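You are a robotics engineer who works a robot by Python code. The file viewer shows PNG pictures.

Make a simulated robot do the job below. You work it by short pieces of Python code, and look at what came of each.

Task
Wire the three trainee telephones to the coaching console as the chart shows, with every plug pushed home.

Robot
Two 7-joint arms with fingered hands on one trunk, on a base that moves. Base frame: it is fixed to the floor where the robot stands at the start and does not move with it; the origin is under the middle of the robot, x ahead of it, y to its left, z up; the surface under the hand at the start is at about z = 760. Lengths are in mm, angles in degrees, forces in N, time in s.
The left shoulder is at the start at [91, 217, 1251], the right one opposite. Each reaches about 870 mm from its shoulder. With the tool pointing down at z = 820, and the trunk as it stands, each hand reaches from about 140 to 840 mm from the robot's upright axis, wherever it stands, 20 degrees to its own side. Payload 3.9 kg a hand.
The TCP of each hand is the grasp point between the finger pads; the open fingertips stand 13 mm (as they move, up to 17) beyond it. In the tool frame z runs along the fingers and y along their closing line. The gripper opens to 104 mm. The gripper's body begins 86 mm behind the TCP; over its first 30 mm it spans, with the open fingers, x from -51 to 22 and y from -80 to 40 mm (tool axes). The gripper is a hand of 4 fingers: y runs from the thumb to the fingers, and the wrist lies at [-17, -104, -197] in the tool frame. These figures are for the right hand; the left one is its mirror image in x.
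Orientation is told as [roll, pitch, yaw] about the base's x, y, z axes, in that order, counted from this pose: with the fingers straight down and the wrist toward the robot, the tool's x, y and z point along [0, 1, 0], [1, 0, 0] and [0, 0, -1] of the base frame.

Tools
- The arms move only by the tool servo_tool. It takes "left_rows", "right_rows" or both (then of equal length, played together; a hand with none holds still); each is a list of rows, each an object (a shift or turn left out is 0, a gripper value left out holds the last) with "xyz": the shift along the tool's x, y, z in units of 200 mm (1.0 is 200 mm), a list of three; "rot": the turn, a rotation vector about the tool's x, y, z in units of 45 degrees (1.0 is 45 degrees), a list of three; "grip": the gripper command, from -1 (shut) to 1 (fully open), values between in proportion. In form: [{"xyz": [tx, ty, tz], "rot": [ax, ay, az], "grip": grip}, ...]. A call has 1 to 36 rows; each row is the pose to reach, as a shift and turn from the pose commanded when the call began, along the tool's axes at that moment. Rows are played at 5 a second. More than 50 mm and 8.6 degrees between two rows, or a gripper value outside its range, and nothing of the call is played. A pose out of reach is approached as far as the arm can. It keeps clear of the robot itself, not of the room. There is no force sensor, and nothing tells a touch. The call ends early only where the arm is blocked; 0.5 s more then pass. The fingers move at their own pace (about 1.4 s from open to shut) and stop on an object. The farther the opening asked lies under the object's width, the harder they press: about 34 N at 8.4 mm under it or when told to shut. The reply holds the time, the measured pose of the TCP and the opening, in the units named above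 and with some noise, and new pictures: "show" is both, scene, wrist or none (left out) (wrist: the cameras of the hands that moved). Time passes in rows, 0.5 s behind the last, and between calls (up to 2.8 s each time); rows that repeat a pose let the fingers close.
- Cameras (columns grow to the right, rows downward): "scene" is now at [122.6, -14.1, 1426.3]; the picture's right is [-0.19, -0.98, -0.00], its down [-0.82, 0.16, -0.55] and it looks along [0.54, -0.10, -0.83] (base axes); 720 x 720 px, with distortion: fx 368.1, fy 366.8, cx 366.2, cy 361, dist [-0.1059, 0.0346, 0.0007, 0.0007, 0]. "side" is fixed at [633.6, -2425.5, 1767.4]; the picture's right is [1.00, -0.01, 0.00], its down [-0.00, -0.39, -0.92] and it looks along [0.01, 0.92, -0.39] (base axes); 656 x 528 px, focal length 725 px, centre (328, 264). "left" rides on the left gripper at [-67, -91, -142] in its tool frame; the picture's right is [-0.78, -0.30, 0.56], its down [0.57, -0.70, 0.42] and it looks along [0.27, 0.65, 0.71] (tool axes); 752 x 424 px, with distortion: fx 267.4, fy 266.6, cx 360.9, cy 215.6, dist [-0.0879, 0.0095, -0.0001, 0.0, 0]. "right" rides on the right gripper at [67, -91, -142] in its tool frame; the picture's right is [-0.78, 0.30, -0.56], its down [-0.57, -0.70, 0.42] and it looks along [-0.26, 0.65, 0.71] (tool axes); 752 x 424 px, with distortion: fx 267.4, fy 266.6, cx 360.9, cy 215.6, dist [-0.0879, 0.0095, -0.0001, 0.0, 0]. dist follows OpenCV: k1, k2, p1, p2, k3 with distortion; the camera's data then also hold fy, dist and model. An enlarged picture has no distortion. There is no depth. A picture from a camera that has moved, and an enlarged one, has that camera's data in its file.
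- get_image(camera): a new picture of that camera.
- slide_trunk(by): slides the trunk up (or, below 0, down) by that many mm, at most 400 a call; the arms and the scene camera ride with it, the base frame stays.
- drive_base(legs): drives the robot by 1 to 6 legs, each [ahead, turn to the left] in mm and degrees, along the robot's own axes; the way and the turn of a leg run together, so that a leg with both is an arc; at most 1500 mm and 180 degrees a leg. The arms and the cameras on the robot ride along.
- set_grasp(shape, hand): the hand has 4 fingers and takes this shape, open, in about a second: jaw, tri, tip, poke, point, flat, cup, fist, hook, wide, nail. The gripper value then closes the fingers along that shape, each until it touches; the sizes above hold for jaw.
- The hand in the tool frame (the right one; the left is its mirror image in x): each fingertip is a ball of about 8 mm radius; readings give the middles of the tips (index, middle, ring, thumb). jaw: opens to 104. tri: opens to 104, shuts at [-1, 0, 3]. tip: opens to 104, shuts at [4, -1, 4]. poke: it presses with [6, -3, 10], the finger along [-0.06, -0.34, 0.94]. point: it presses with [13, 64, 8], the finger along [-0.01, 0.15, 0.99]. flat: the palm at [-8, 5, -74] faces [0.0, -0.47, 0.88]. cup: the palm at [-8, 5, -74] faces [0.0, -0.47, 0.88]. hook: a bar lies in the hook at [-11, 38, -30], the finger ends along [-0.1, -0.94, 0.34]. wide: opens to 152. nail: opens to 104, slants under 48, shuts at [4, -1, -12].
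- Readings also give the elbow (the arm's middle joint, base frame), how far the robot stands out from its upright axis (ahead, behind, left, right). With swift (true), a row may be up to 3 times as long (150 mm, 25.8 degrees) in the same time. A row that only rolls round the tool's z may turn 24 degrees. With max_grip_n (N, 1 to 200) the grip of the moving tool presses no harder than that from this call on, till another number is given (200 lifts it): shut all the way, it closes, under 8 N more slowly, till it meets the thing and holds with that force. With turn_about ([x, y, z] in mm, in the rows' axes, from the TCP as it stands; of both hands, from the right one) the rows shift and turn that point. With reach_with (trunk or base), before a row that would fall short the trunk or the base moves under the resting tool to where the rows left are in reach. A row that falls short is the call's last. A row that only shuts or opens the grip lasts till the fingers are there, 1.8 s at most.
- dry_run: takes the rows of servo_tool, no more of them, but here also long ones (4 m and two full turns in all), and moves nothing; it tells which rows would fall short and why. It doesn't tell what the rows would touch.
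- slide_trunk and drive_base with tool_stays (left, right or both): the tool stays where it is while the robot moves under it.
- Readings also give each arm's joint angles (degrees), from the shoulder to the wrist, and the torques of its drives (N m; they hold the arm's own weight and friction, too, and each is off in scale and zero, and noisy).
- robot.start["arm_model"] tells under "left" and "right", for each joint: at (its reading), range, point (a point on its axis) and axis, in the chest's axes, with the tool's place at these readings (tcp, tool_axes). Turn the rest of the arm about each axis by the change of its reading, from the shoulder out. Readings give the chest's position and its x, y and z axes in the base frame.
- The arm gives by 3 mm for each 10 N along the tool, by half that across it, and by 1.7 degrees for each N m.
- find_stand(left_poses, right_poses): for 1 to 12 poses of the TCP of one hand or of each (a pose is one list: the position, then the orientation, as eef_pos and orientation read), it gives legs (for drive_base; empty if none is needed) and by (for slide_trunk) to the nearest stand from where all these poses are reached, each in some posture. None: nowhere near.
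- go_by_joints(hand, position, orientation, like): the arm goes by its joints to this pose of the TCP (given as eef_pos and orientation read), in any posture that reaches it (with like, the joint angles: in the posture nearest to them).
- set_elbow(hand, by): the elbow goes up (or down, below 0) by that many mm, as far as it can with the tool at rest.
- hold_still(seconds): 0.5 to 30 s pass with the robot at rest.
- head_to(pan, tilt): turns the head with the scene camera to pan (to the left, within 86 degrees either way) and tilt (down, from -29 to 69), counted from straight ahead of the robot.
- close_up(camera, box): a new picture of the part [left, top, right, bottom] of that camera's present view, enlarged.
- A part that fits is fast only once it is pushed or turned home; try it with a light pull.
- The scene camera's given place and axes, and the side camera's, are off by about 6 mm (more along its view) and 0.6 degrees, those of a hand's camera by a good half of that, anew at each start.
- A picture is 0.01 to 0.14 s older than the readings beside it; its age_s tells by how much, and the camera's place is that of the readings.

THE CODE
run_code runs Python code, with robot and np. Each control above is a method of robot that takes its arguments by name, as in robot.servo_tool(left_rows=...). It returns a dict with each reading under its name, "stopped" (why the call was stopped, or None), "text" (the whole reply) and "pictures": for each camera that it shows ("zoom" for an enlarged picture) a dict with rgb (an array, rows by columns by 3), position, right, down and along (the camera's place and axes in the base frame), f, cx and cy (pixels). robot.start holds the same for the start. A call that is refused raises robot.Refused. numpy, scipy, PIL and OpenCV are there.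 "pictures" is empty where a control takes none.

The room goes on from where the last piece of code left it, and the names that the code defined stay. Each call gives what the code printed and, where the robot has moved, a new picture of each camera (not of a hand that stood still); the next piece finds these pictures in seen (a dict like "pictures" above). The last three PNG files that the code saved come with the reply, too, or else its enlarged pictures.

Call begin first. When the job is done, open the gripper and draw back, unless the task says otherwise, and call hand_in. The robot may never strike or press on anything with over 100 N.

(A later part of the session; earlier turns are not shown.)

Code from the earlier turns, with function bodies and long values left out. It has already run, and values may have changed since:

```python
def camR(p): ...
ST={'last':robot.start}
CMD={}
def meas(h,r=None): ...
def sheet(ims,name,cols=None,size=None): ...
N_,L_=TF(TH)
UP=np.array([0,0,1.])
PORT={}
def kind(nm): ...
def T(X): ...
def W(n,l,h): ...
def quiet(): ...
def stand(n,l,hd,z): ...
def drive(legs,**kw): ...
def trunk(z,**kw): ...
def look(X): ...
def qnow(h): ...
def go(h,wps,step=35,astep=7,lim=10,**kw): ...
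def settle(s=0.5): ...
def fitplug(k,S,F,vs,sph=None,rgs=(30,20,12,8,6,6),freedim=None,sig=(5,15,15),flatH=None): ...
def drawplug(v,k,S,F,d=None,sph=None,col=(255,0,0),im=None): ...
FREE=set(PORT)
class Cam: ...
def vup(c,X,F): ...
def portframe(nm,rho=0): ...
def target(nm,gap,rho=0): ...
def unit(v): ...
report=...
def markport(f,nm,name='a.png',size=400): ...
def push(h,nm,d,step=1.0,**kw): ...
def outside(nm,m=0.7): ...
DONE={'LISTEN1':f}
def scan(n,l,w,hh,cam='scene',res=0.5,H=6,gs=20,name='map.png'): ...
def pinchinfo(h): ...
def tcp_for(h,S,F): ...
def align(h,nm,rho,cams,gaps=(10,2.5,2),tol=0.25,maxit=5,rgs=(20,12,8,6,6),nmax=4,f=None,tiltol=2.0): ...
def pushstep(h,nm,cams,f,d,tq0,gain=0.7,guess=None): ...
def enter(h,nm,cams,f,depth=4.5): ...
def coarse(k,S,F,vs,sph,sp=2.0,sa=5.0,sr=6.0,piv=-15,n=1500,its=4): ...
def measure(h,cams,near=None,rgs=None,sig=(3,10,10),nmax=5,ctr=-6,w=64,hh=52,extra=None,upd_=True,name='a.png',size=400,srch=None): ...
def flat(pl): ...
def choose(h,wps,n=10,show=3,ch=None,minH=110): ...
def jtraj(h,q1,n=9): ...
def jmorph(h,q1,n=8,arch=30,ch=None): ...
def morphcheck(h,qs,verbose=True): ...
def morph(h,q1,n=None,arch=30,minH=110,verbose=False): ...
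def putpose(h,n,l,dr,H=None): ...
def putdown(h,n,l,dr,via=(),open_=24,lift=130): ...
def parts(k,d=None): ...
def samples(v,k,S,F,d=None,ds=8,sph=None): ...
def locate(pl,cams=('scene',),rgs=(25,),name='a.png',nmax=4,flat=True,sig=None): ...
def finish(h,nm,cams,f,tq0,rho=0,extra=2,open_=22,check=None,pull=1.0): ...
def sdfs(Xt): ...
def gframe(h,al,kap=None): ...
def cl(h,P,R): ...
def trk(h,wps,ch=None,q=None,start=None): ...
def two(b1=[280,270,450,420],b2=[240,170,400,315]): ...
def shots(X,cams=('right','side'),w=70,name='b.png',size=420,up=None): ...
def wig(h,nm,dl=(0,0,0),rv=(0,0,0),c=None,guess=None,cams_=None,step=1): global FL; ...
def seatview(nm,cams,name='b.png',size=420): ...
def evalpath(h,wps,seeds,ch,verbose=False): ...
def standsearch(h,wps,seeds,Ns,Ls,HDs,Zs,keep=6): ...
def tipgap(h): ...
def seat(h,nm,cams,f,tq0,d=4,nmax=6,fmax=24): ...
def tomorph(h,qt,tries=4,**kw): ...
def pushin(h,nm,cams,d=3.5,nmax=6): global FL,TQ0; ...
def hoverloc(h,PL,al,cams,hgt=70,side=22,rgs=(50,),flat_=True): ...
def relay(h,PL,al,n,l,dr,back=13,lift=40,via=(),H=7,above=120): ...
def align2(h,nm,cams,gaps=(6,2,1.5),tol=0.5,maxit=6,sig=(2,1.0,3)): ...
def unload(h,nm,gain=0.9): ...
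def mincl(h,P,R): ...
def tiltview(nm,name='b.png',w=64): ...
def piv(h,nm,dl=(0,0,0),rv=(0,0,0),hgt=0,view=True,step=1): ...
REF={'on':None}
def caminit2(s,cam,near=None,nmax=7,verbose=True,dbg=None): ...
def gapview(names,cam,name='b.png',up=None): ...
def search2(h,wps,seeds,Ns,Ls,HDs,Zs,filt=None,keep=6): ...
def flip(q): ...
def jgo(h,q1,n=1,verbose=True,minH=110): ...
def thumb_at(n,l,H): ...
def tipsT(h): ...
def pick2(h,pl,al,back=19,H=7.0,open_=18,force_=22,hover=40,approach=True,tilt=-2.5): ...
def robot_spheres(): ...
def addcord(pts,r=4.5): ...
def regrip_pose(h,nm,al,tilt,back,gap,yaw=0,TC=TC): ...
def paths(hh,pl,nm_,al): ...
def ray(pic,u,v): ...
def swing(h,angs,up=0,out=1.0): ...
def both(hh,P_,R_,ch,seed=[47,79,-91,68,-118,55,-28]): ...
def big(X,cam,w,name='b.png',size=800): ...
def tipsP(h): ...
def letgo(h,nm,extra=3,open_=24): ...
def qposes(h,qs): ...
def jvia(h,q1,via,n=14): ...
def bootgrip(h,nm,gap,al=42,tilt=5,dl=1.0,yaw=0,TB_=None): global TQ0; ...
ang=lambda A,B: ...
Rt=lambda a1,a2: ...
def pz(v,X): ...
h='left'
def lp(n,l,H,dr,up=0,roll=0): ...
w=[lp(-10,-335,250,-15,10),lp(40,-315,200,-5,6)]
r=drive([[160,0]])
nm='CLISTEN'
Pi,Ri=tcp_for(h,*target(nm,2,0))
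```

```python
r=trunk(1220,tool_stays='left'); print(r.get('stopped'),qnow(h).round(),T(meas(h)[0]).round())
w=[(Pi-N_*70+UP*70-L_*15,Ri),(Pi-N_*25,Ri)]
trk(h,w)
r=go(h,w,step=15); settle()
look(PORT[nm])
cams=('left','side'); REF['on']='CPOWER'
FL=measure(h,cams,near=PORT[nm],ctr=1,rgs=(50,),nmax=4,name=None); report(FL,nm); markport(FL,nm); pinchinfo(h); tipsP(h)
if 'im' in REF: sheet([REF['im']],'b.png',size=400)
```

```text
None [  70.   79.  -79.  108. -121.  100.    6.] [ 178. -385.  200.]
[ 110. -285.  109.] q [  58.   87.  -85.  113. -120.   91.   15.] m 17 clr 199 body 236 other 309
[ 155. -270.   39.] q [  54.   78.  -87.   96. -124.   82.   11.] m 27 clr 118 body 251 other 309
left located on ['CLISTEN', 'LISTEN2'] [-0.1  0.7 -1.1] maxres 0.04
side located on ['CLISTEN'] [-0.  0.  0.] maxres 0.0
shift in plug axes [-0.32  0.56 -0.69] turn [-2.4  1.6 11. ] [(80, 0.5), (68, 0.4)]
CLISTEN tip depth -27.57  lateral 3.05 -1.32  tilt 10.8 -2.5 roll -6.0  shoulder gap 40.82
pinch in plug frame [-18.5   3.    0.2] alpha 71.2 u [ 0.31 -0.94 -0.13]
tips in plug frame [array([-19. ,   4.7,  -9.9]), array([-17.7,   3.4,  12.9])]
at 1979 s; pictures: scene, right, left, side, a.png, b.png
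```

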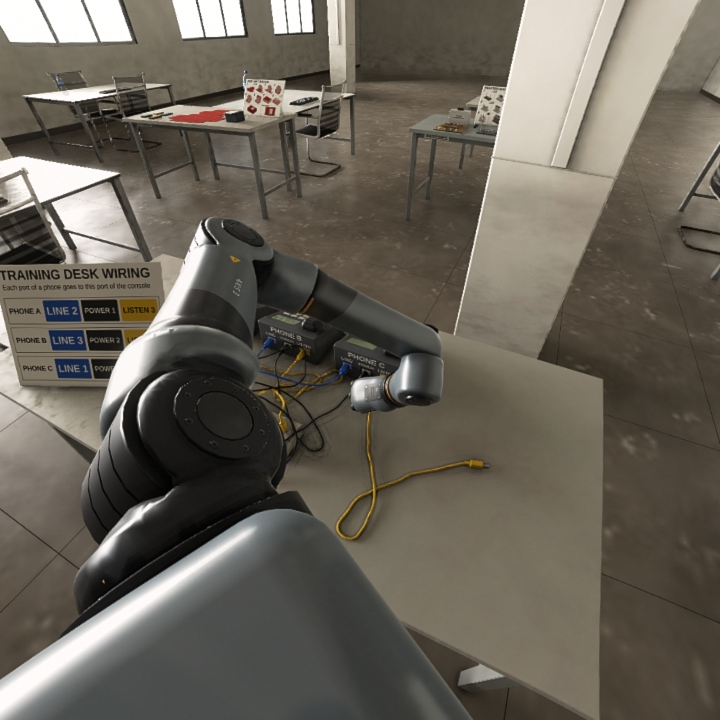

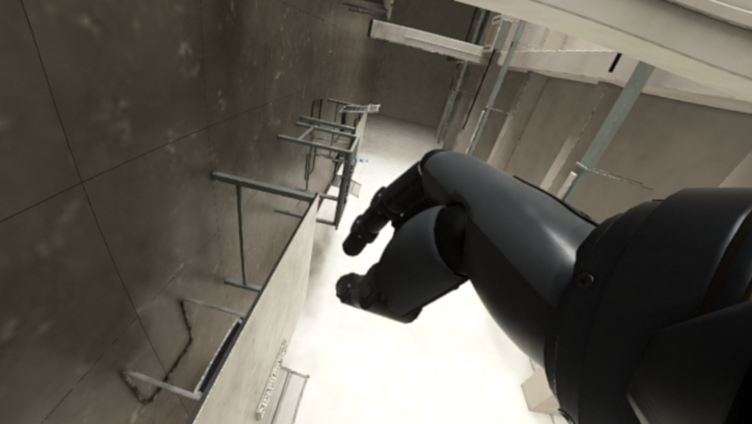

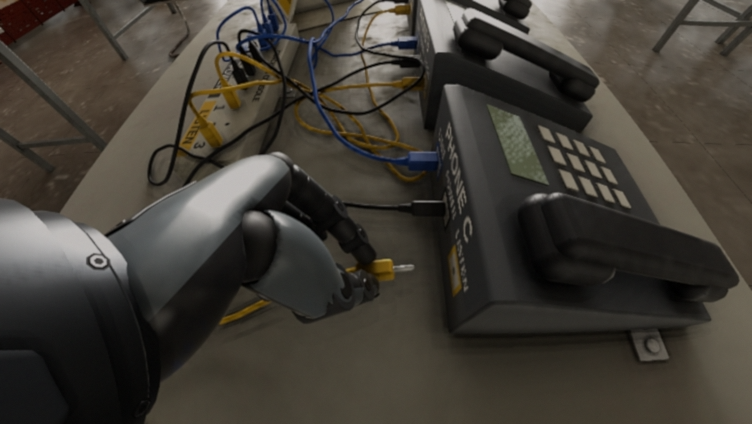

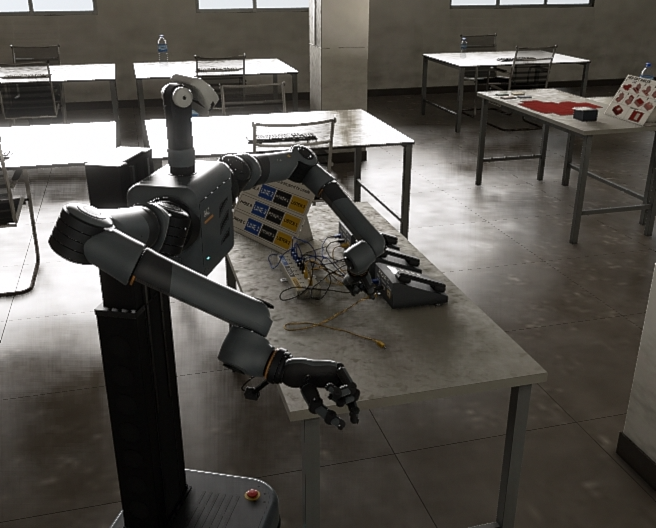

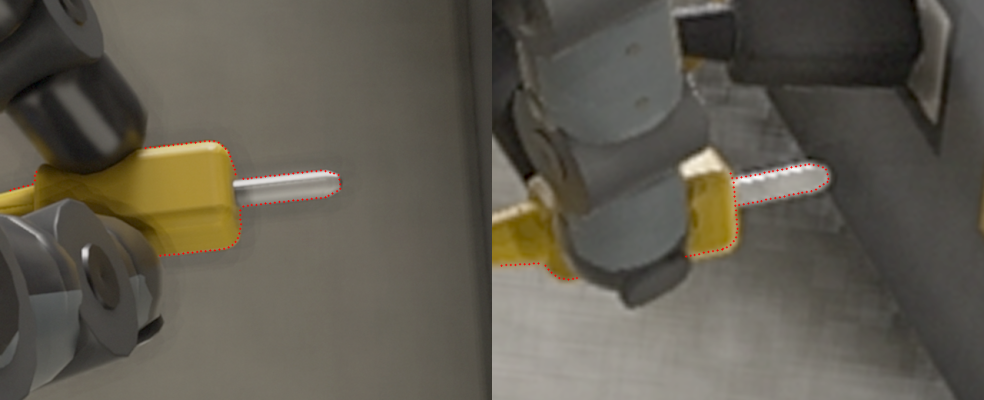

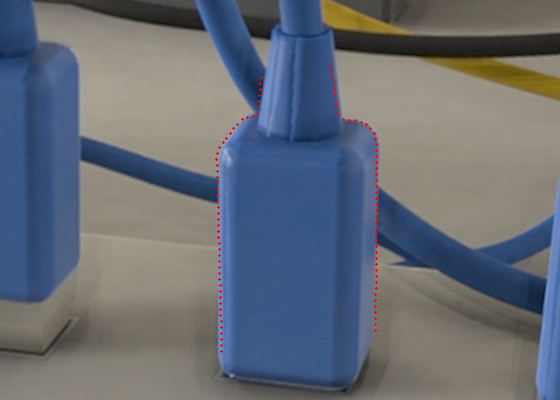

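```python
REF.pop('im',None)
for rho in (0,5,10,-5):
    Pi,Ri=tcp_for(h,*target(nm,-15,rho)); print(rho,cl(h,Pi,Ri))
Pi,Ri=tcp_for(h,*target(nm,-15,0)); trk(h,[(Pi-N_*30,Ri),(Pi,Ri)])
FL=align(h,nm,0,cams,gaps=(10,2.5,2))
pinchinfo(h); tipsP(h)
```

```text
0 {'table': 44, 'C': 8, 'plugs': 9}
5 {'table': 47, 'C': 8, 'plugs': 12}
10 {'table': 47, 'C': 8, 'plugs': 14}
-5 {'table': 42, 'C': 8, 'plugs': 7}
[ 168. -270.   43.] q [  54.   77.  -84.   88. -115.   84.   -5.] m 31 clr 105 body 277 other 309
[ 198. -270.   43.] q [  55.   74.  -84.   81. -115.   83.  -10.] m 32 clr 98 body 274 other 309
[1, 1] [-0.44 -0.23 -0.68] turn [-0.7 -0.5  0.8] [(77, 0.4), (58, 0.4)] | CLISTEN tip depth -10.44  lateral -0.10 -0.55  tilt 0.9 0.4 roll -7.1  shoulder gap 23.94
[1, 1] [-0.12 -0.06  0.28] turn [ 0.2 -0.  -0.1] [(72, 0.5), (61, 0.5)] | CLISTEN tip depth -2.62  lateral -0.05 0.29  tilt 0.8 0.4 roll -6.9  shoulder gap 16.12
[1, 1] [ 0.81 -0.09  0.39] turn [-1.6 -1.   1.9] [(78, 0.5), (62, 0.3)] | CLISTEN tip depth -1.21  lateral 0.44 0.57  tilt 2.8 1.1 roll -8.5  shoulder gap 14.69
[1, 1] [-1.35 -0.24  0.79] turn [ 1.4  1.  -1.6] [(73, 0.4), (57, 0.3)] | CLISTEN tip depth -3.36  lateral -0.52 0.63  tilt -1.7 -0.8 roll -6.9  shoulder gap 16.85
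[1, 1] [-0.25 -0.82 -2.33] turn [ 0.8  0.5 -0.5] [(68, 0.3), (58, 0.3)] | CLISTEN tip depth -2.32  lateral -1.20 -2.32  tilt -2.2 -1.2 roll -6.1  shoulder gap 15.80
pinch in plug frame [-17.1   4.7   1.7] alpha 71.8 u [ 0.31 -0.94 -0.13]
tips in plug frame [array([-17.1,   5.2,  -9.2]), array([-15.7,   3.9,  13.5])]
at 1986 s; pictures: scene, left, side, a.png
```

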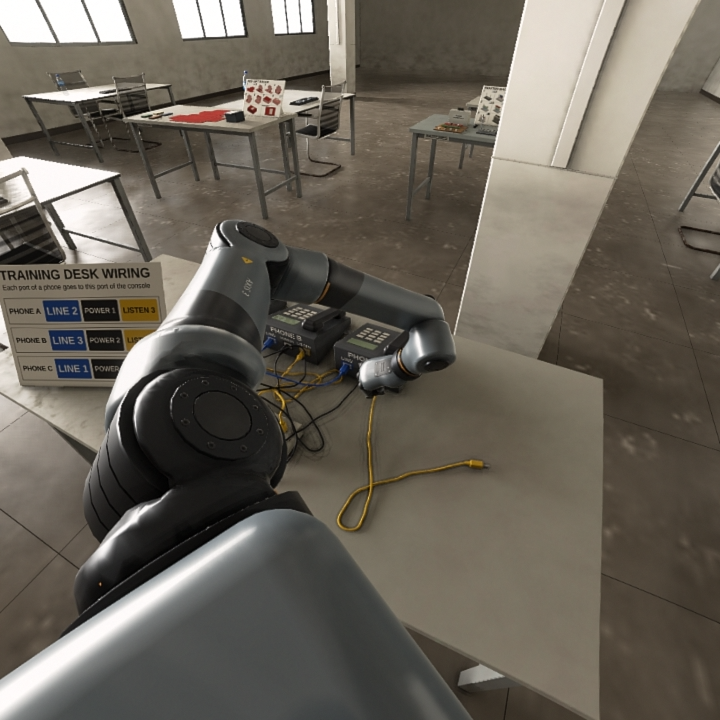

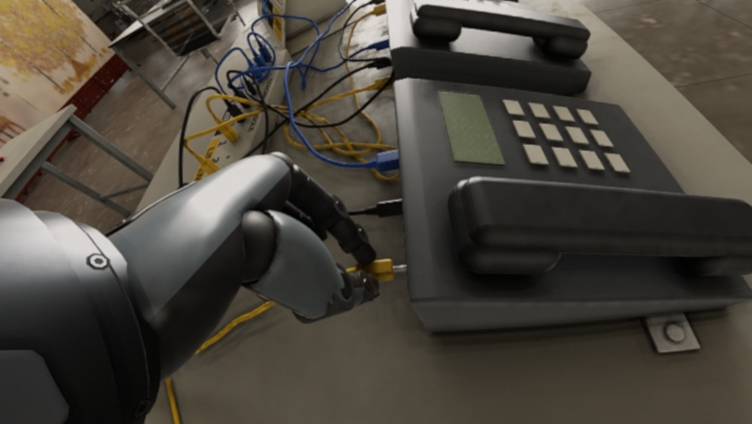

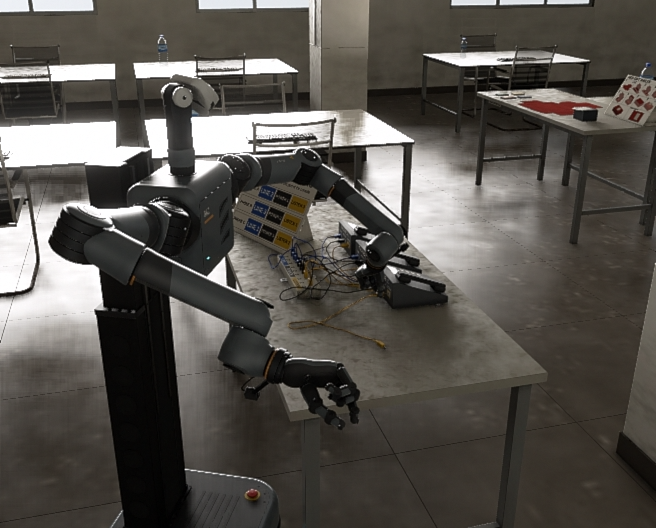

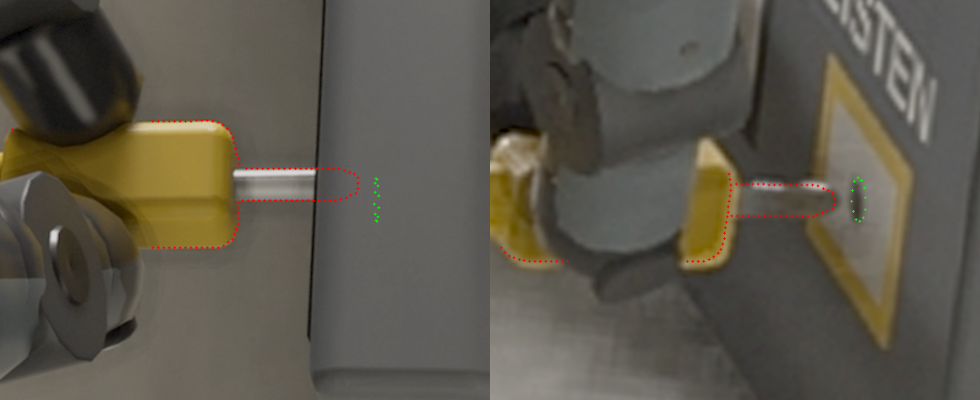

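```python
r=push(h,nm,-45,step=6); settle()
FREE.discard('LISTEN2')
c1=Cam('left',PORT[nm],4); print('port',c1.x.round(2), (np.stack([N_,L_,UP])@camR(c1.base)@c1.x[:3]).round(2))
FREE.discard('CLISTEN'); ims=[]
for rf in ('CPOWER','CLINE'):
    REF['on']=rf; c2=Cam('left',PORT[nm],4); ims.append(REF['im'])
FREE.add('CLISTEN'); REF['on']='CPOWER'
sheet(ims,'b.png',size=400)
FL=measure(h,cams,near=PORT[nm],ctr=1,rgs=(50,),nmax=4,name=None); report(FL,nm); markport(FL,nm); pinchinfo(h); tipsP(h)
```

```text
left located on ['CLISTEN'] [-0.3  1.1 -0. ] maxres 0.02
port [-0.27  1.09 -0.04 -0.02 -0.01  0.01] [-0.39 -0.95 -0.44]
left located on ['CLISTEN'] [-0.3  1.1 -0. ] maxres 0.02
Traceback (most recent call last):
  File "code343", line 6, in <module>
    REF['on']=rf; c2=Cam('left',PORT[nm],4); ims.append(REF['im'])
                                                        ~~~^^^^^^
KeyError: 'im'
at 1988 s; pictures: scene, left, side, 5610_zoom.png, 5612_zoom.png
```

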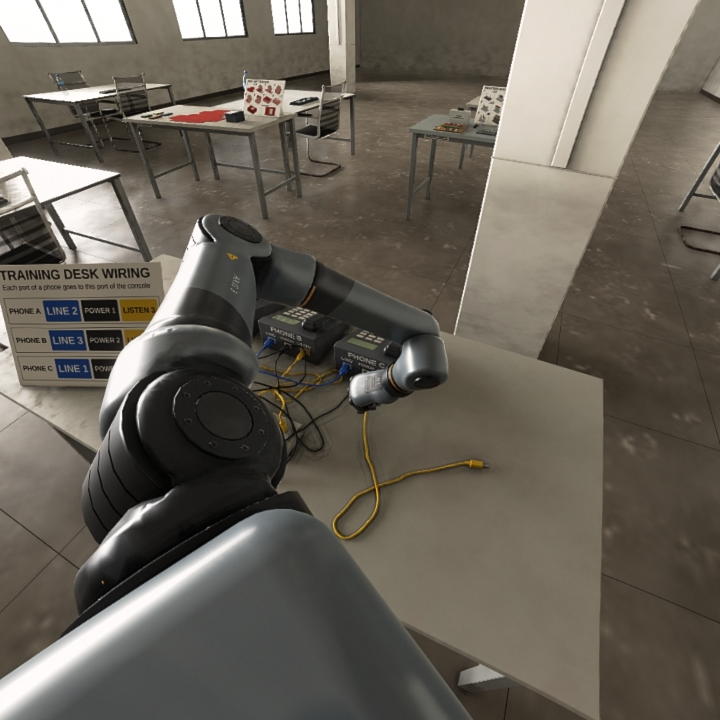

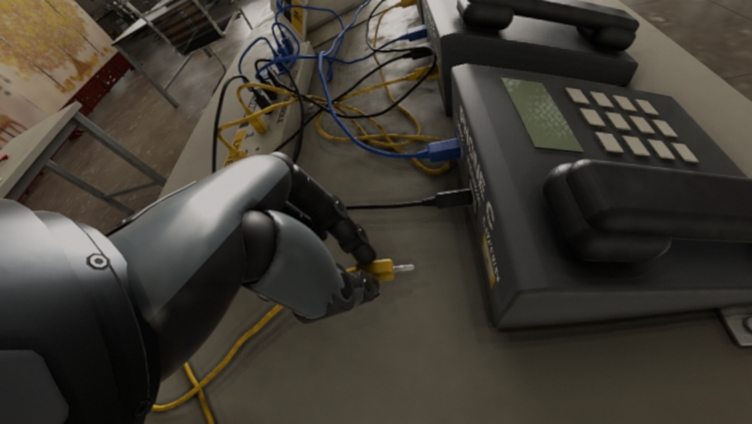

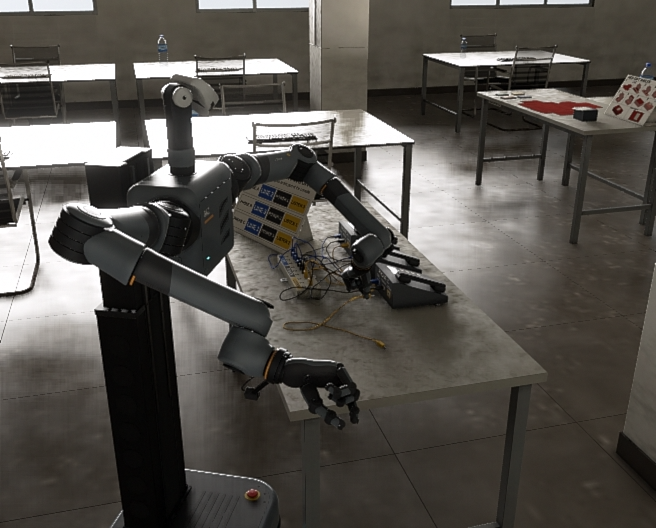

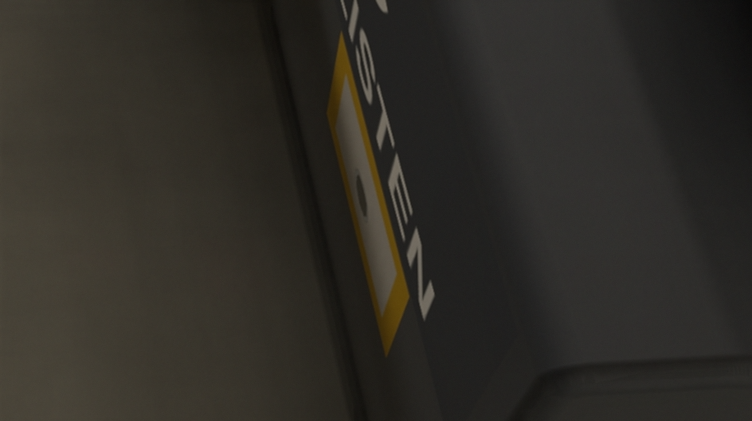

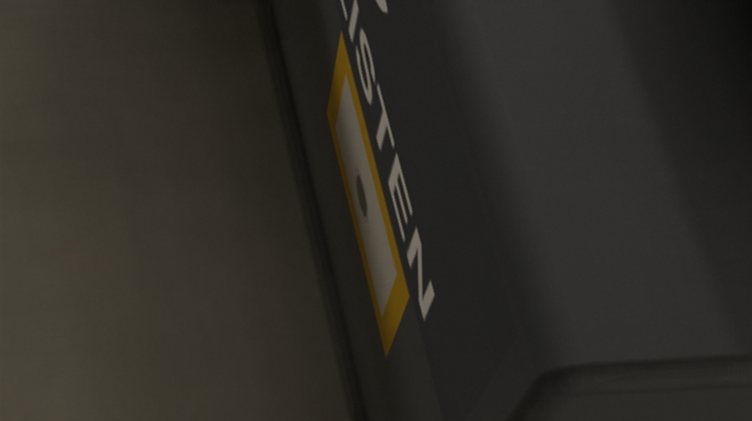

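```python
FREE.add('CLISTEN')
print(FREE)
quiet()
```

```text
{'CLISTEN'}
at 1988 s; pictures: n.png
```

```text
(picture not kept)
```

```python
def refcorr(cam,rf):
    s=Cam(cam,PORT[nm],0,verbose=False)
    S0,F0_=DONE[rf]['S'],DONE[rf]['F']; k=kind(rf); X=S0-F0_[:,0]*16; v=s.view(X,vup(s,X,F0_),56,40); sph=robot_spheres(); v['_mask']=outside(rf)
    S1,_,_=coarse(k,S0,F0_,[v],sph,2.5,0.2,0.2); f=fitplug(k,S1,F0_,[v],sph,rgs=(10,8,6,5),sig=(2,0.3,0.5))
    d=f['S']-S0; u=unit(X-v['position']); d=d-u*(d@u); print(rf,(np.stack([N_,L_,UP])@(-d)).round(2),f['rms'])
    return drawplug(v,k,f['S'],f['F'],sph=sph)
settle()
c1=Cam('left',PORT[nm],4); print('port',(np.stack([N_,L_,UP])@camR(c1.base)@c1.x[:3]).round(2))
sheet([refcorr('left',rf) for rf in ('CPOWER','CLINE')],'b.png',size=400)
FL=measure(h,cams,near=PORT[nm],ctr=1,rgs=(50,),nmax=4,name=None); report(FL,nm); markport(FL,nm); pinchinfo(h); tipsP(h)
```

```text
left located on ['CLISTEN'] [-0.3  1.1 -0. ] maxres 0.02
port [-0.44 -0.99 -0.47]
CPOWER [ 0.22 -0.59 -0.38] [(83, 0.6)]
CLINE [-0.06 -0.41 -0.39] [(91, 0.5)]
left located on ['CLISTEN'] [-0.3  1.1 -0. ] maxres 0.02
side located on ['CLISTEN'] [-0.  0.  0.] maxres 0.0
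shift in plug axes [0.63 0.51 1.54] turn [ 1.   0.4 -0. ] [(83, 0.5), (71, 0.2)]
CLISTEN tip depth -46.63  lateral -0.57 -0.94  tilt -2.3 -1.6 roll -5.1  shoulder gap 60.12
pinch in plug frame [-17.7   4.2   0. ] alpha 71.7 u [ 0.31 -0.95 -0.11]
tips in plug frame [array([-18.9,   5.7, -10.9]), array([-17.7,   4.9,  11.9])]
at 1989 s; pictures: scene, side, b.png, a.png
```

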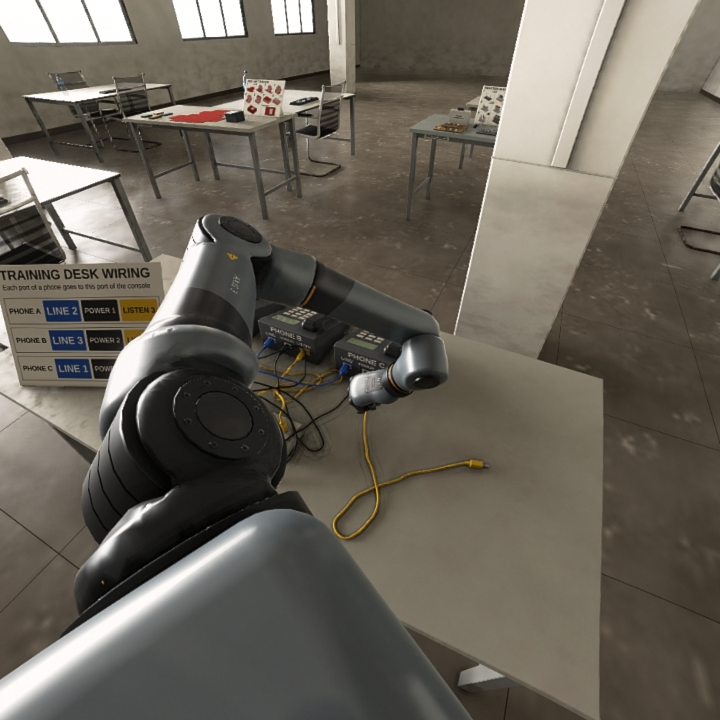

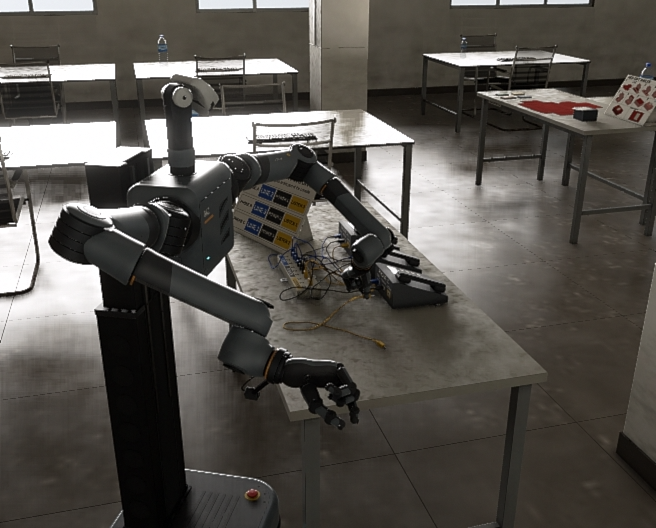

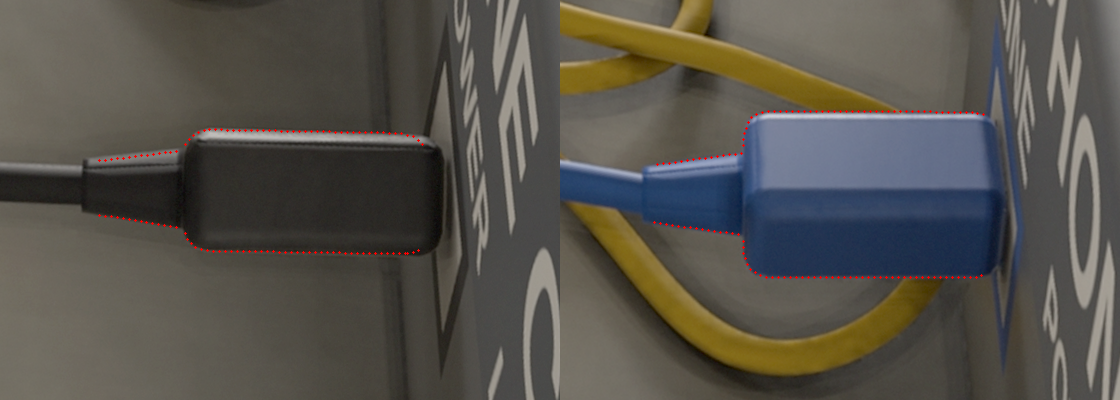

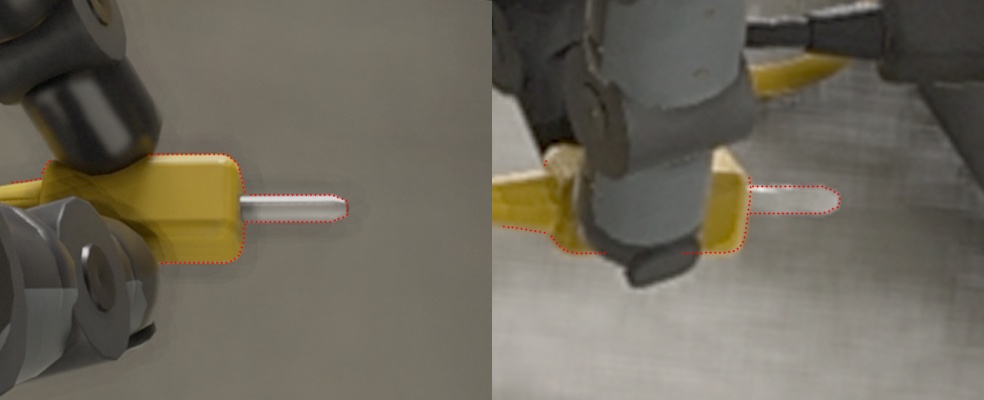

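```python
REF['on']='CPOWER'
Pi,Ri=tcp_for(h,*target(nm,14,0)); r=go(h,[(Pi,Ri)],step=6)
FL=align(h,nm,0,cams,gaps=(7,2.5,2),tol=0.3,maxit=5,tiltol=2.0)
pinchinfo(h)
```

```text
[0, 0, 1] [ 0.63 -0.57 -0.89] turn [-1.6 -0.8  0.6] [(76, 0.5), (57, 0.4)] | CLISTEN tip depth -6.38  lateral -0.48 -0.65  tilt 0.7 0.8 roll -7.1  shoulder gap 19.87
[0, 0, 1] [-0.54  0.3  -0.32] turn [ 0.2 -0.  -0.2] [(74, 0.4), (58, 0.4)] | CLISTEN tip depth -3.03  lateral 0.21 -0.35  tilt 0.5 0.8 roll -6.8  shoulder gap 16.53
[0, 0, 1] [ 0.42 -0.05  0.39] turn [-0.9 -0.1  0.4] [(77, 0.5), (60, 0.3)] | CLISTEN tip depth -1.59  lateral 0.11 0.42  tilt 1.0 0.9 roll -7.7  shoulder gap 15.09
[0, 0, 1] [0.42 0.   0.28] turn [-0.7 -0.3  0.6] [(77, 0.5), (61, 0.3)] | CLISTEN tip depth -1.59  lateral 0.19 0.34  tilt 1.6 1.2 roll -8.4  shoulder gap 15.08
[0, 0, 1] [ 0.28  0.27 -1.74] turn [ 1.2  2.4 -0.2] [(72, 0.5), (62, 0.4)] | CLISTEN tip depth -1.68  lateral -0.10 -2.31  tilt 1.1 -1.2 roll -7.2  shoulder gap 15.17
pinch in plug frame [-18.9   4.6   2.1] alpha 72.8 u [ 0.28 -0.95 -0.13]
at 1996 s; pictures: scene, left, side, a.png
```

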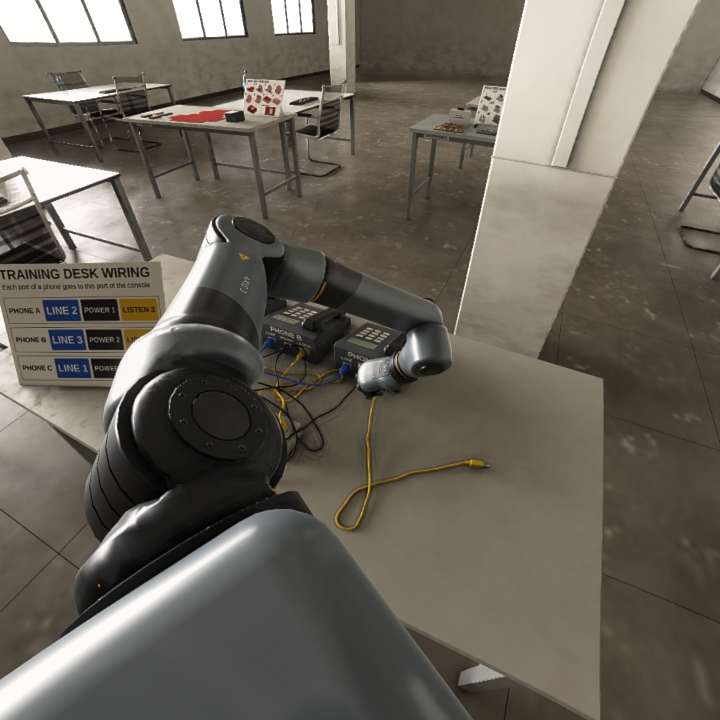

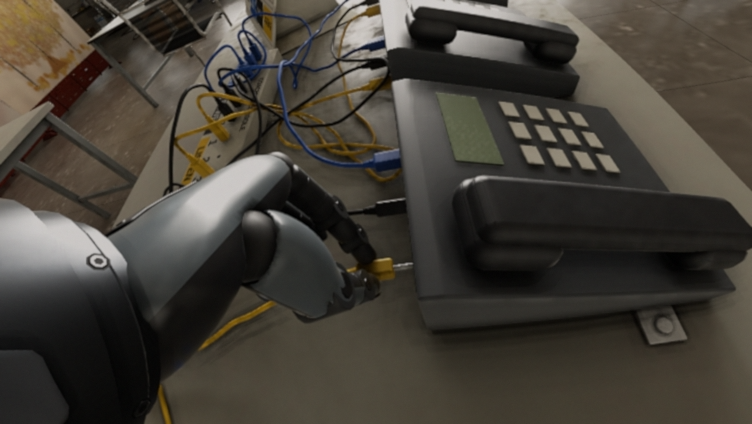

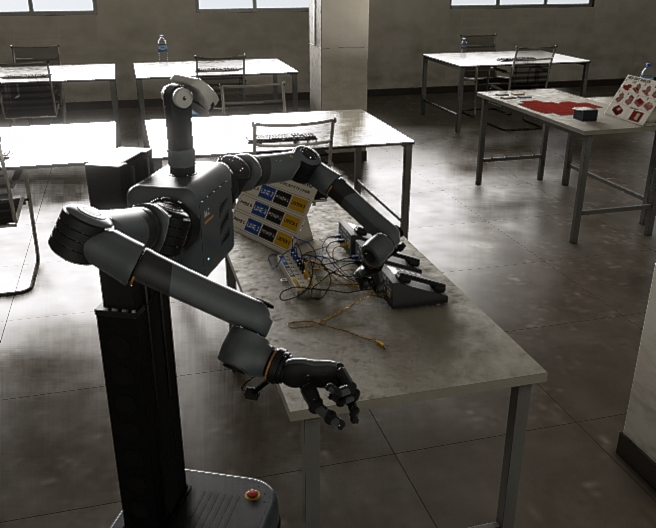

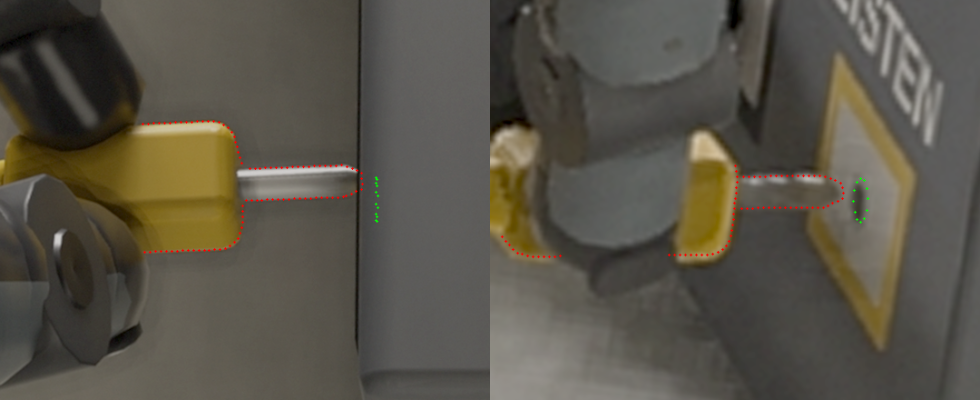

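```python
ims=[]
for i in range(2):
    settle()
    FL=measure(h,cams,near=PORT[nm],ctr=1,rgs=(20,),w=54,hh=44,nmax=4,name=None,sig=(3,6,10)); report(FL,nm); ims.append(REF['im']); tipsP(h)
    print((np.stack([N_,L_,UP])@(meas(h)[0]-CMD[h][0])).round(1),ST['last'][h+'_fingertips'][::3])
ims.append(refcorr('left','CLINE'))
markport(FL,nm); sheet(ims,'b.png',size=330)
```

```text
left located on [] [0. 0. 0.] maxres 0
  ref CPOWER cam corr (N,L,H) [-0.29  0.58  0.43] [(98, 0.7)]
side located on ['CLISTEN'] [-0.  0.  0.] maxres 0.0
shift in plug axes [-0.37 -0.43  0.15] turn [-0.2 -1.  -0.7] [(73, 0.4), (61, 0.2)]
CLISTEN tip depth -2.03  lateral -0.65 -1.83  tilt 0.4 -0.1 roll -7.4  shoulder gap 15.53
tips in plug frame [array([-18.5,   6.2,  -8.1]), array([-18.3,   3.8,  13.2])]
[0.8 0.3 0.8] [[-6.3, 8.4, 4.2], [0.5, -11.9, 3.5]]
left located on [] [0. 0. 0.] maxres 0
  ref CPOWER cam corr (N,L,H) [-0.33  0.56  0.42] [(98, 0.6)]
side located on ['CLISTEN'] [-0.  0.  0.] maxres 0.0
shift in plug axes [ 0.01 -0.05 -0.  ] turn [ 0.1 -0.   0. ] [(74, 0.5), (62, 0.2)]
CLISTEN tip depth -2.02  lateral -0.69 -1.82  tilt 0.5 -0.1 roll -7.4  shoulder gap 15.52
tips in plug frame [array([-18.6,   6.2,  -8.1]), array([-18.4,   3.9,  13.2])]
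[0.7 0.3 0.8] [[-6.3, 8.4, 4.2], [0.5, -11.9, 3.5]]
CLINE [-0.68  0.63  0.7 ] [(88, 0.4)]
at 1997 s; pictures: scene, side, a.png, b.png
```

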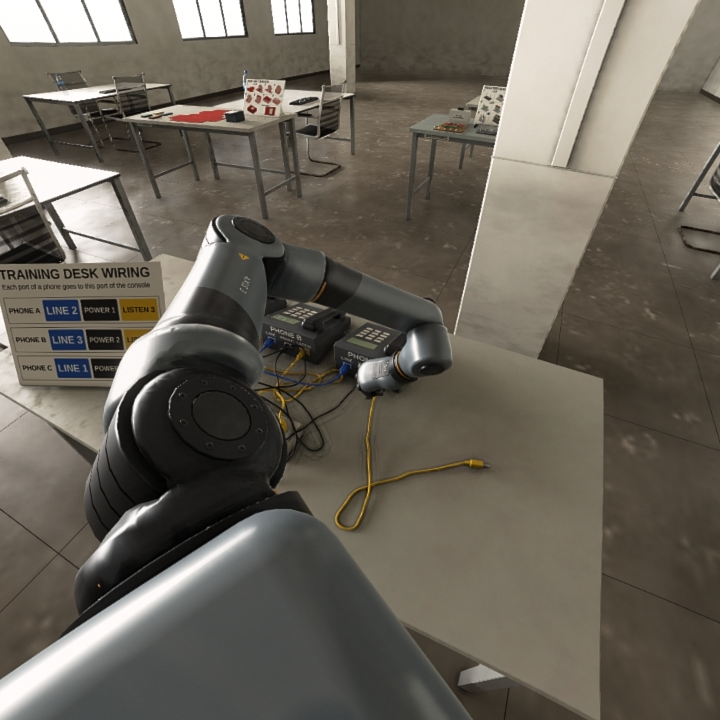

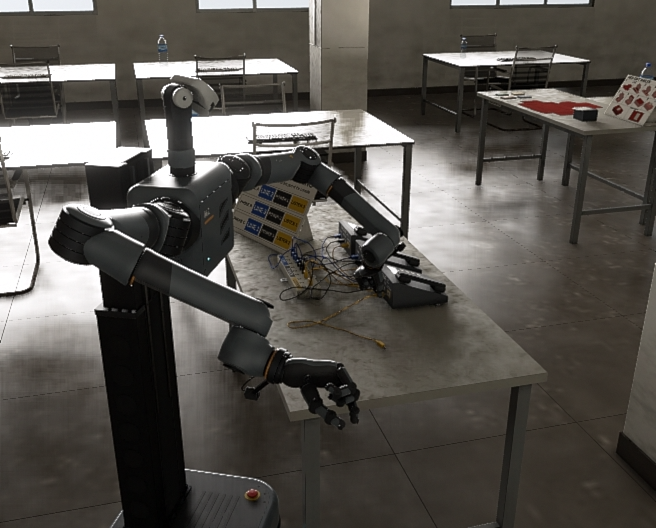

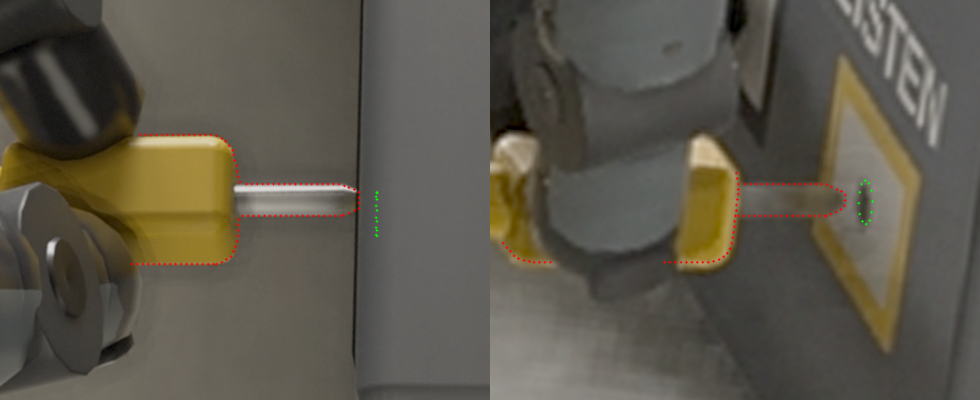

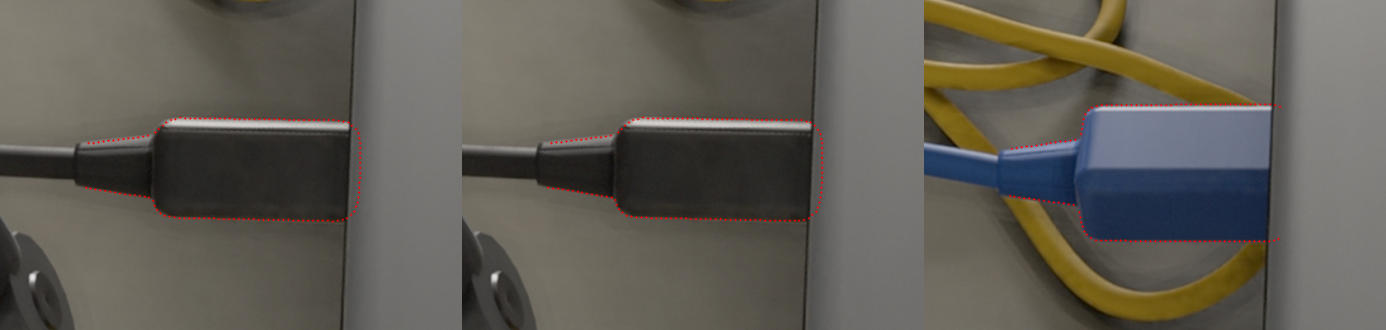

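```python
FL=align(h,nm,0,cams,gaps=(2,2),tol=0.35,maxit=4,tiltol=4.0,f=FL)
if FL is not None and np.hypot(*FL['e'][1:])<0.5:
    FL,TQ0=enter(h,nm,cams,FL)
```

```text
[0, 0, 1] [ 0.21 -0.22  0.1 ] turn [0.6 0.1 0.1] [(76, 0.4), (60, 0.4)] | CLISTEN tip depth -1.79  lateral -0.19 0.10  tilt 0.6 -0.2 roll -6.8  shoulder gap 15.29
[0, 0, 1] [ 0.34 -0.2  -0.01] turn [ 0.1 -0.1  0. ] [(76, 0.5), (60, 0.4)] | CLISTEN tip depth -1.65  lateral -0.19 0.03  tilt 0.6 -0.1 roll -6.7  shoulder gap 15.15
enter F [1.1 0.4 0.5] | CLISTEN tip depth 3.04  lateral 0.25 -0.20  tilt 0.7 -0.7 roll -8.0  shoulder gap 10.45 | lag 1.5 tcp off [ 0.  -0.3 -0.6] tips [[-7.6, 8.7, 4.2], [0.5, -11.9, 3.5]] 3.9 [(68, 0.4), (53, 0.2)]
at 2002 s; pictures: scene, left, side, a.png
```

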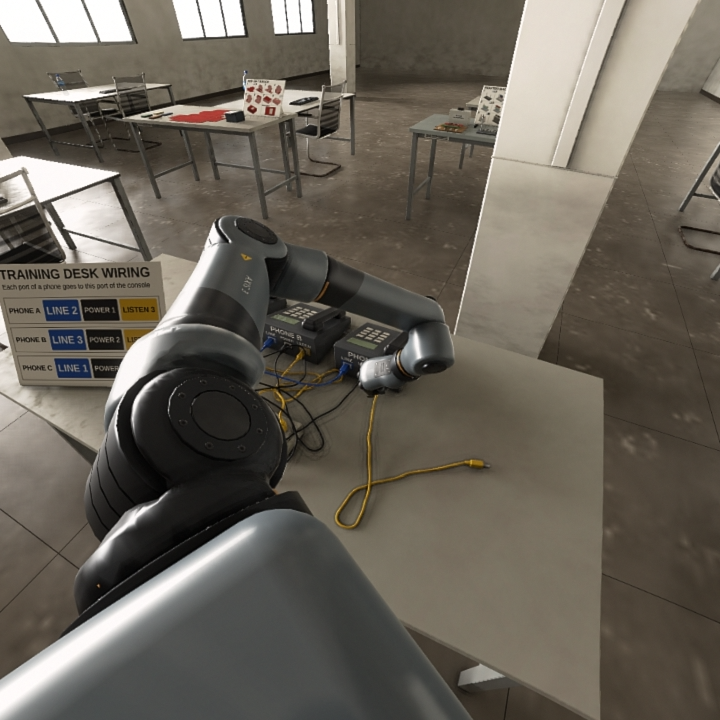

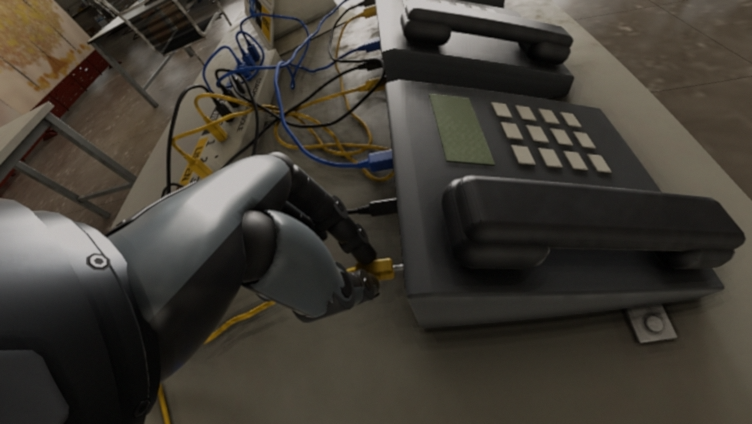

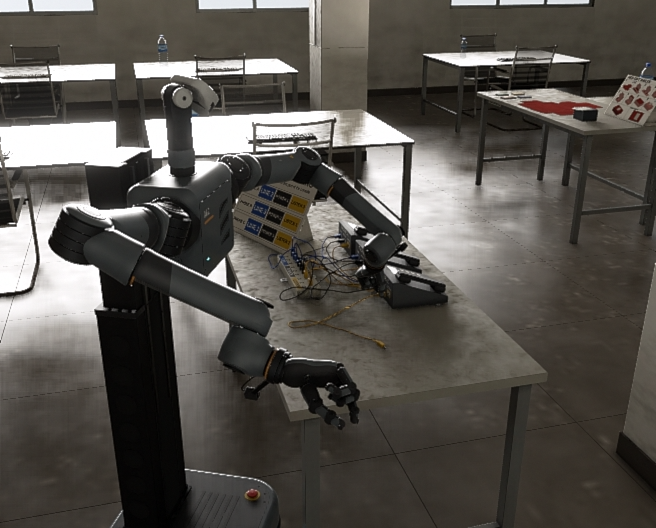

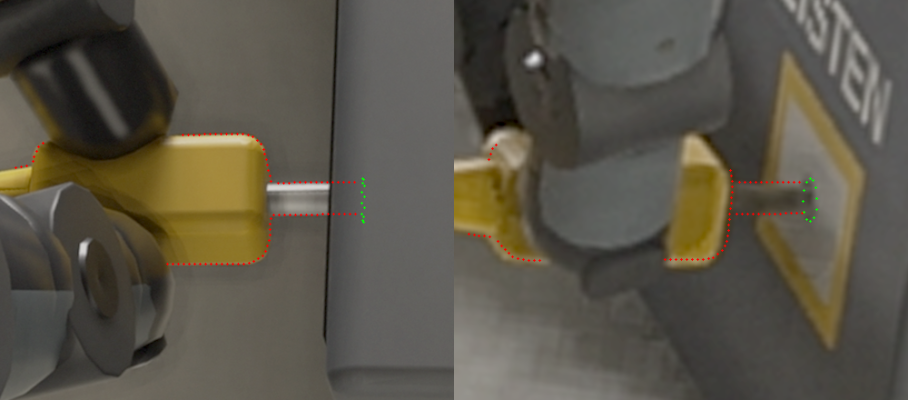

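```python
for i in range(5):
    FL=pushstep(h,nm,cams,FL,2.5,TQ0,gain=0.6)
    a_=portframe(nm).T@FL['F'][:,0]
    if FL['gap']<0.6 or FL['force'][0]>17 or np.degrees(np.arccos(min(1,a_[0])))>6: break
print(cl(h,*meas(h)))
```

```text
push 2.5 lat [ 0.2 -0.2] F [ 2.8 -0.   1.5] | CLISTEN tip depth 4.59  lateral 0.48 0.04  tilt -0.8 1.1 roll -6.1  shoulder gap 8.90 | lag 2.4 tcp off [-0.6  0.3 -1.3] tips [[-7.0, 7.8, 4.0], [1.2, -10.3, 3.2]] 4.1 [(60, 0.3), (47, 0.2)]
push 2.5 lat [-0.2  0.3] F [ 4.2 -0.3  1.7] | CLISTEN tip depth 4.96  lateral 0.27 -0.11  tilt -1.5 1.8 roll -6.0  shoulder gap 8.53 | lag 4.5 tcp off [-2.6  0.5 -1.8] tips [[-7.0, 7.8, 4.0], [1.0, -11.1, 2.2]] 4.5 [(54, 0.2), (46, 0.4)]
push 2.5 lat [-0.4  0.4] F [ 4.2 -0.2  2.1] | CLISTEN tip depth 7.50  lateral 0.64 -0.28  tilt -0.1 0.2 roll -4.8  shoulder gap 6.00 | lag 4.5 tcp off [-3.2  0.5 -2.1] tips [[-7.0, 7.8, 4.0], [0.3, -11.0, 2.1]] 4.5 [(54, 0.1), (45, 0.2)]
push 2.5 lat [-0.  0.] F [7.6 0.  1.7] | CLISTEN tip depth 8.51  lateral 0.07 -0.04  tilt -1.6 -0.9 roll -7.0  shoulder gap 4.98 | lag 6.0 tcp off [-4.2  0.1 -2.5] tips [[-7.0, 7.8, 4.0], [-0.5, -11.0, 3.2]] 4.3 [(49, 0.1), (40, 0.1)]
push 2.5 lat [-0.3 -0.2] F [10. -0.  2.] | CLISTEN tip depth 9.24  lateral 0.03 -0.56  tilt 0.3 -0.3 roll -7.6  shoulder gap 4.26 | lag 7.8 tcp off [-5.5  1.7  0.1] tips [[-7.0, 7.8, 4.0], [-0.2, -10.8, 1.7]] 4.3 [(48, 0.1), (45, 0.2)]
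{'table': 48, 'C': 12, 'plugs': 13}
at 2011 s; pictures: scene, left, side, a.png
```

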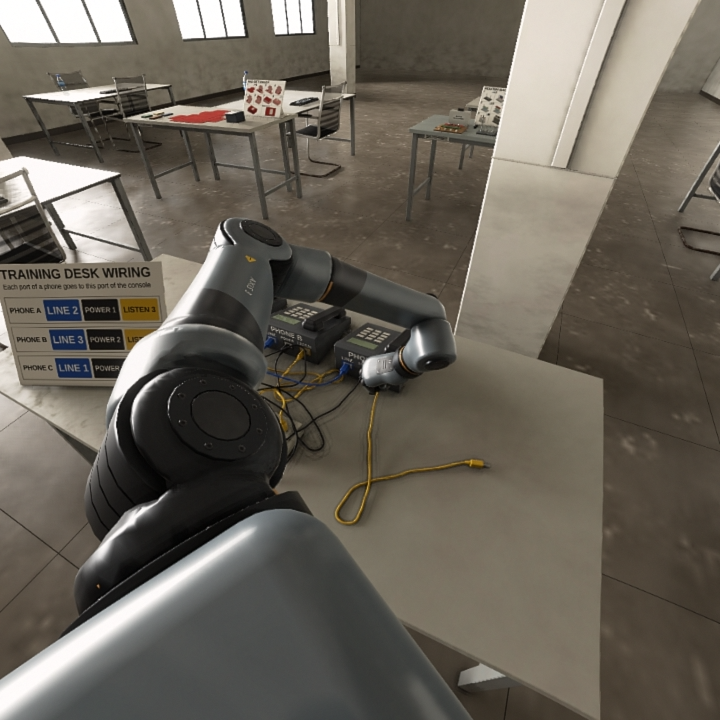

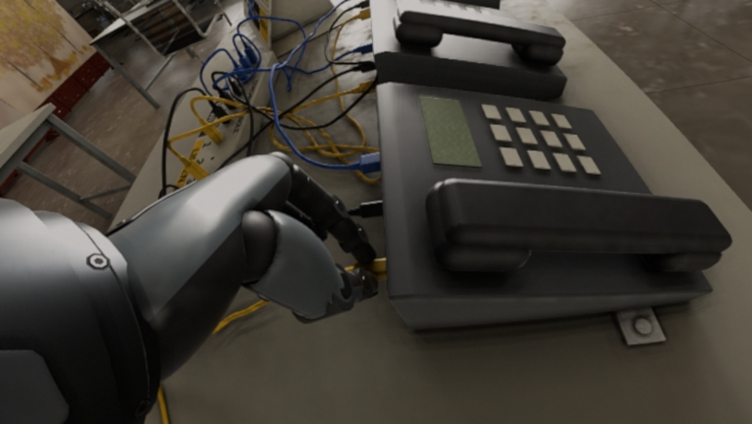

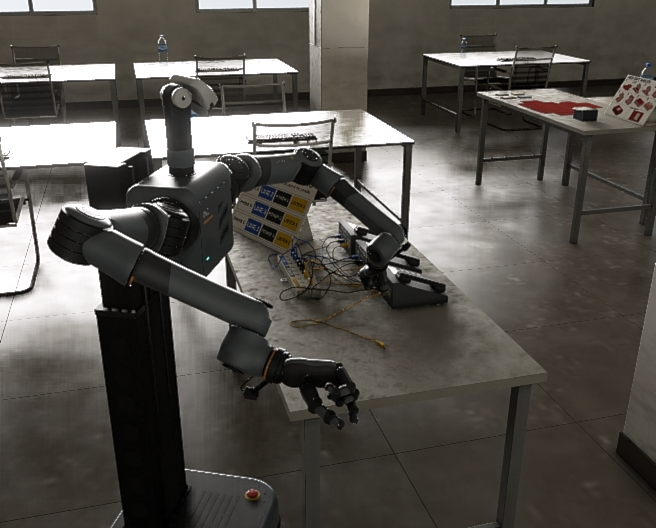

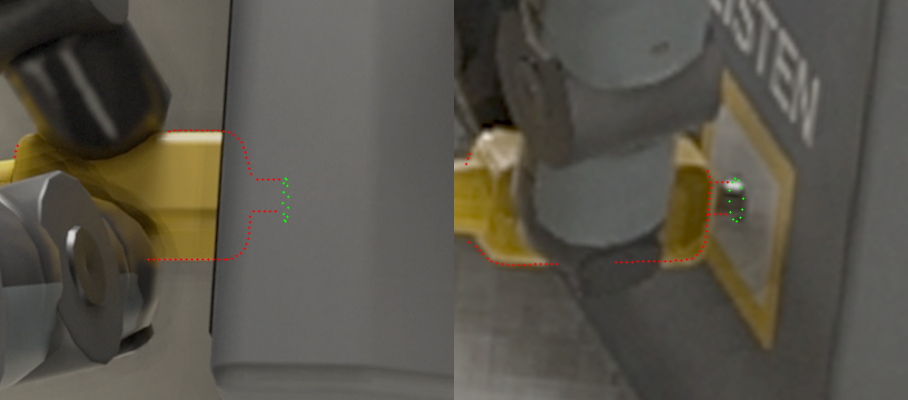

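```python
for i in range(4):
    FL=pushstep(h,nm,cams,FL,2.0,TQ0,gain=0.4)
    a_=portframe(nm).T@FL['F'][:,0]
    if FL['gap']<0.8 or FL['force'][0]>17 or np.degrees(np.arccos(min(1,a_[0])))>6: break
print(cl(h,*meas(h))); gapview([nm],'side')
```

```text
push 2.0 lat [ 0. -0.] F [12.8  0.3  2.3] | CLISTEN tip depth 9.50  lateral 0.19 -0.38  tilt 0.3 0.1 roll -7.2  shoulder gap 4.00 | lag 9.5 tcp off [-5.9  1.4 -0.6] tips [[-7.0, 7.8, 4.0], [-0.2, -10.8, 1.7]] 4.3 [(43, 0.1), (46, 0.4)]
push 2.0 lat [0. 0.] F [8.9 0.2 2.8] | CLISTEN tip depth 13.32  lateral -1.99 -1.13  tilt -2.5 -1.9 roll -3.4  shoulder gap 0.16 | lag 7.7 tcp off [-5.2  0.7 -0.3] tips [[-7.0, 7.8, 4.0], [-0.2, -10.8, 1.7]] 4.3 [(32, 0.0), (35, 0.6)]
{'table': 47, 'C': 8, 'plugs': 12}
at 2014 s; pictures: scene, left, side, a.png, b.png
```

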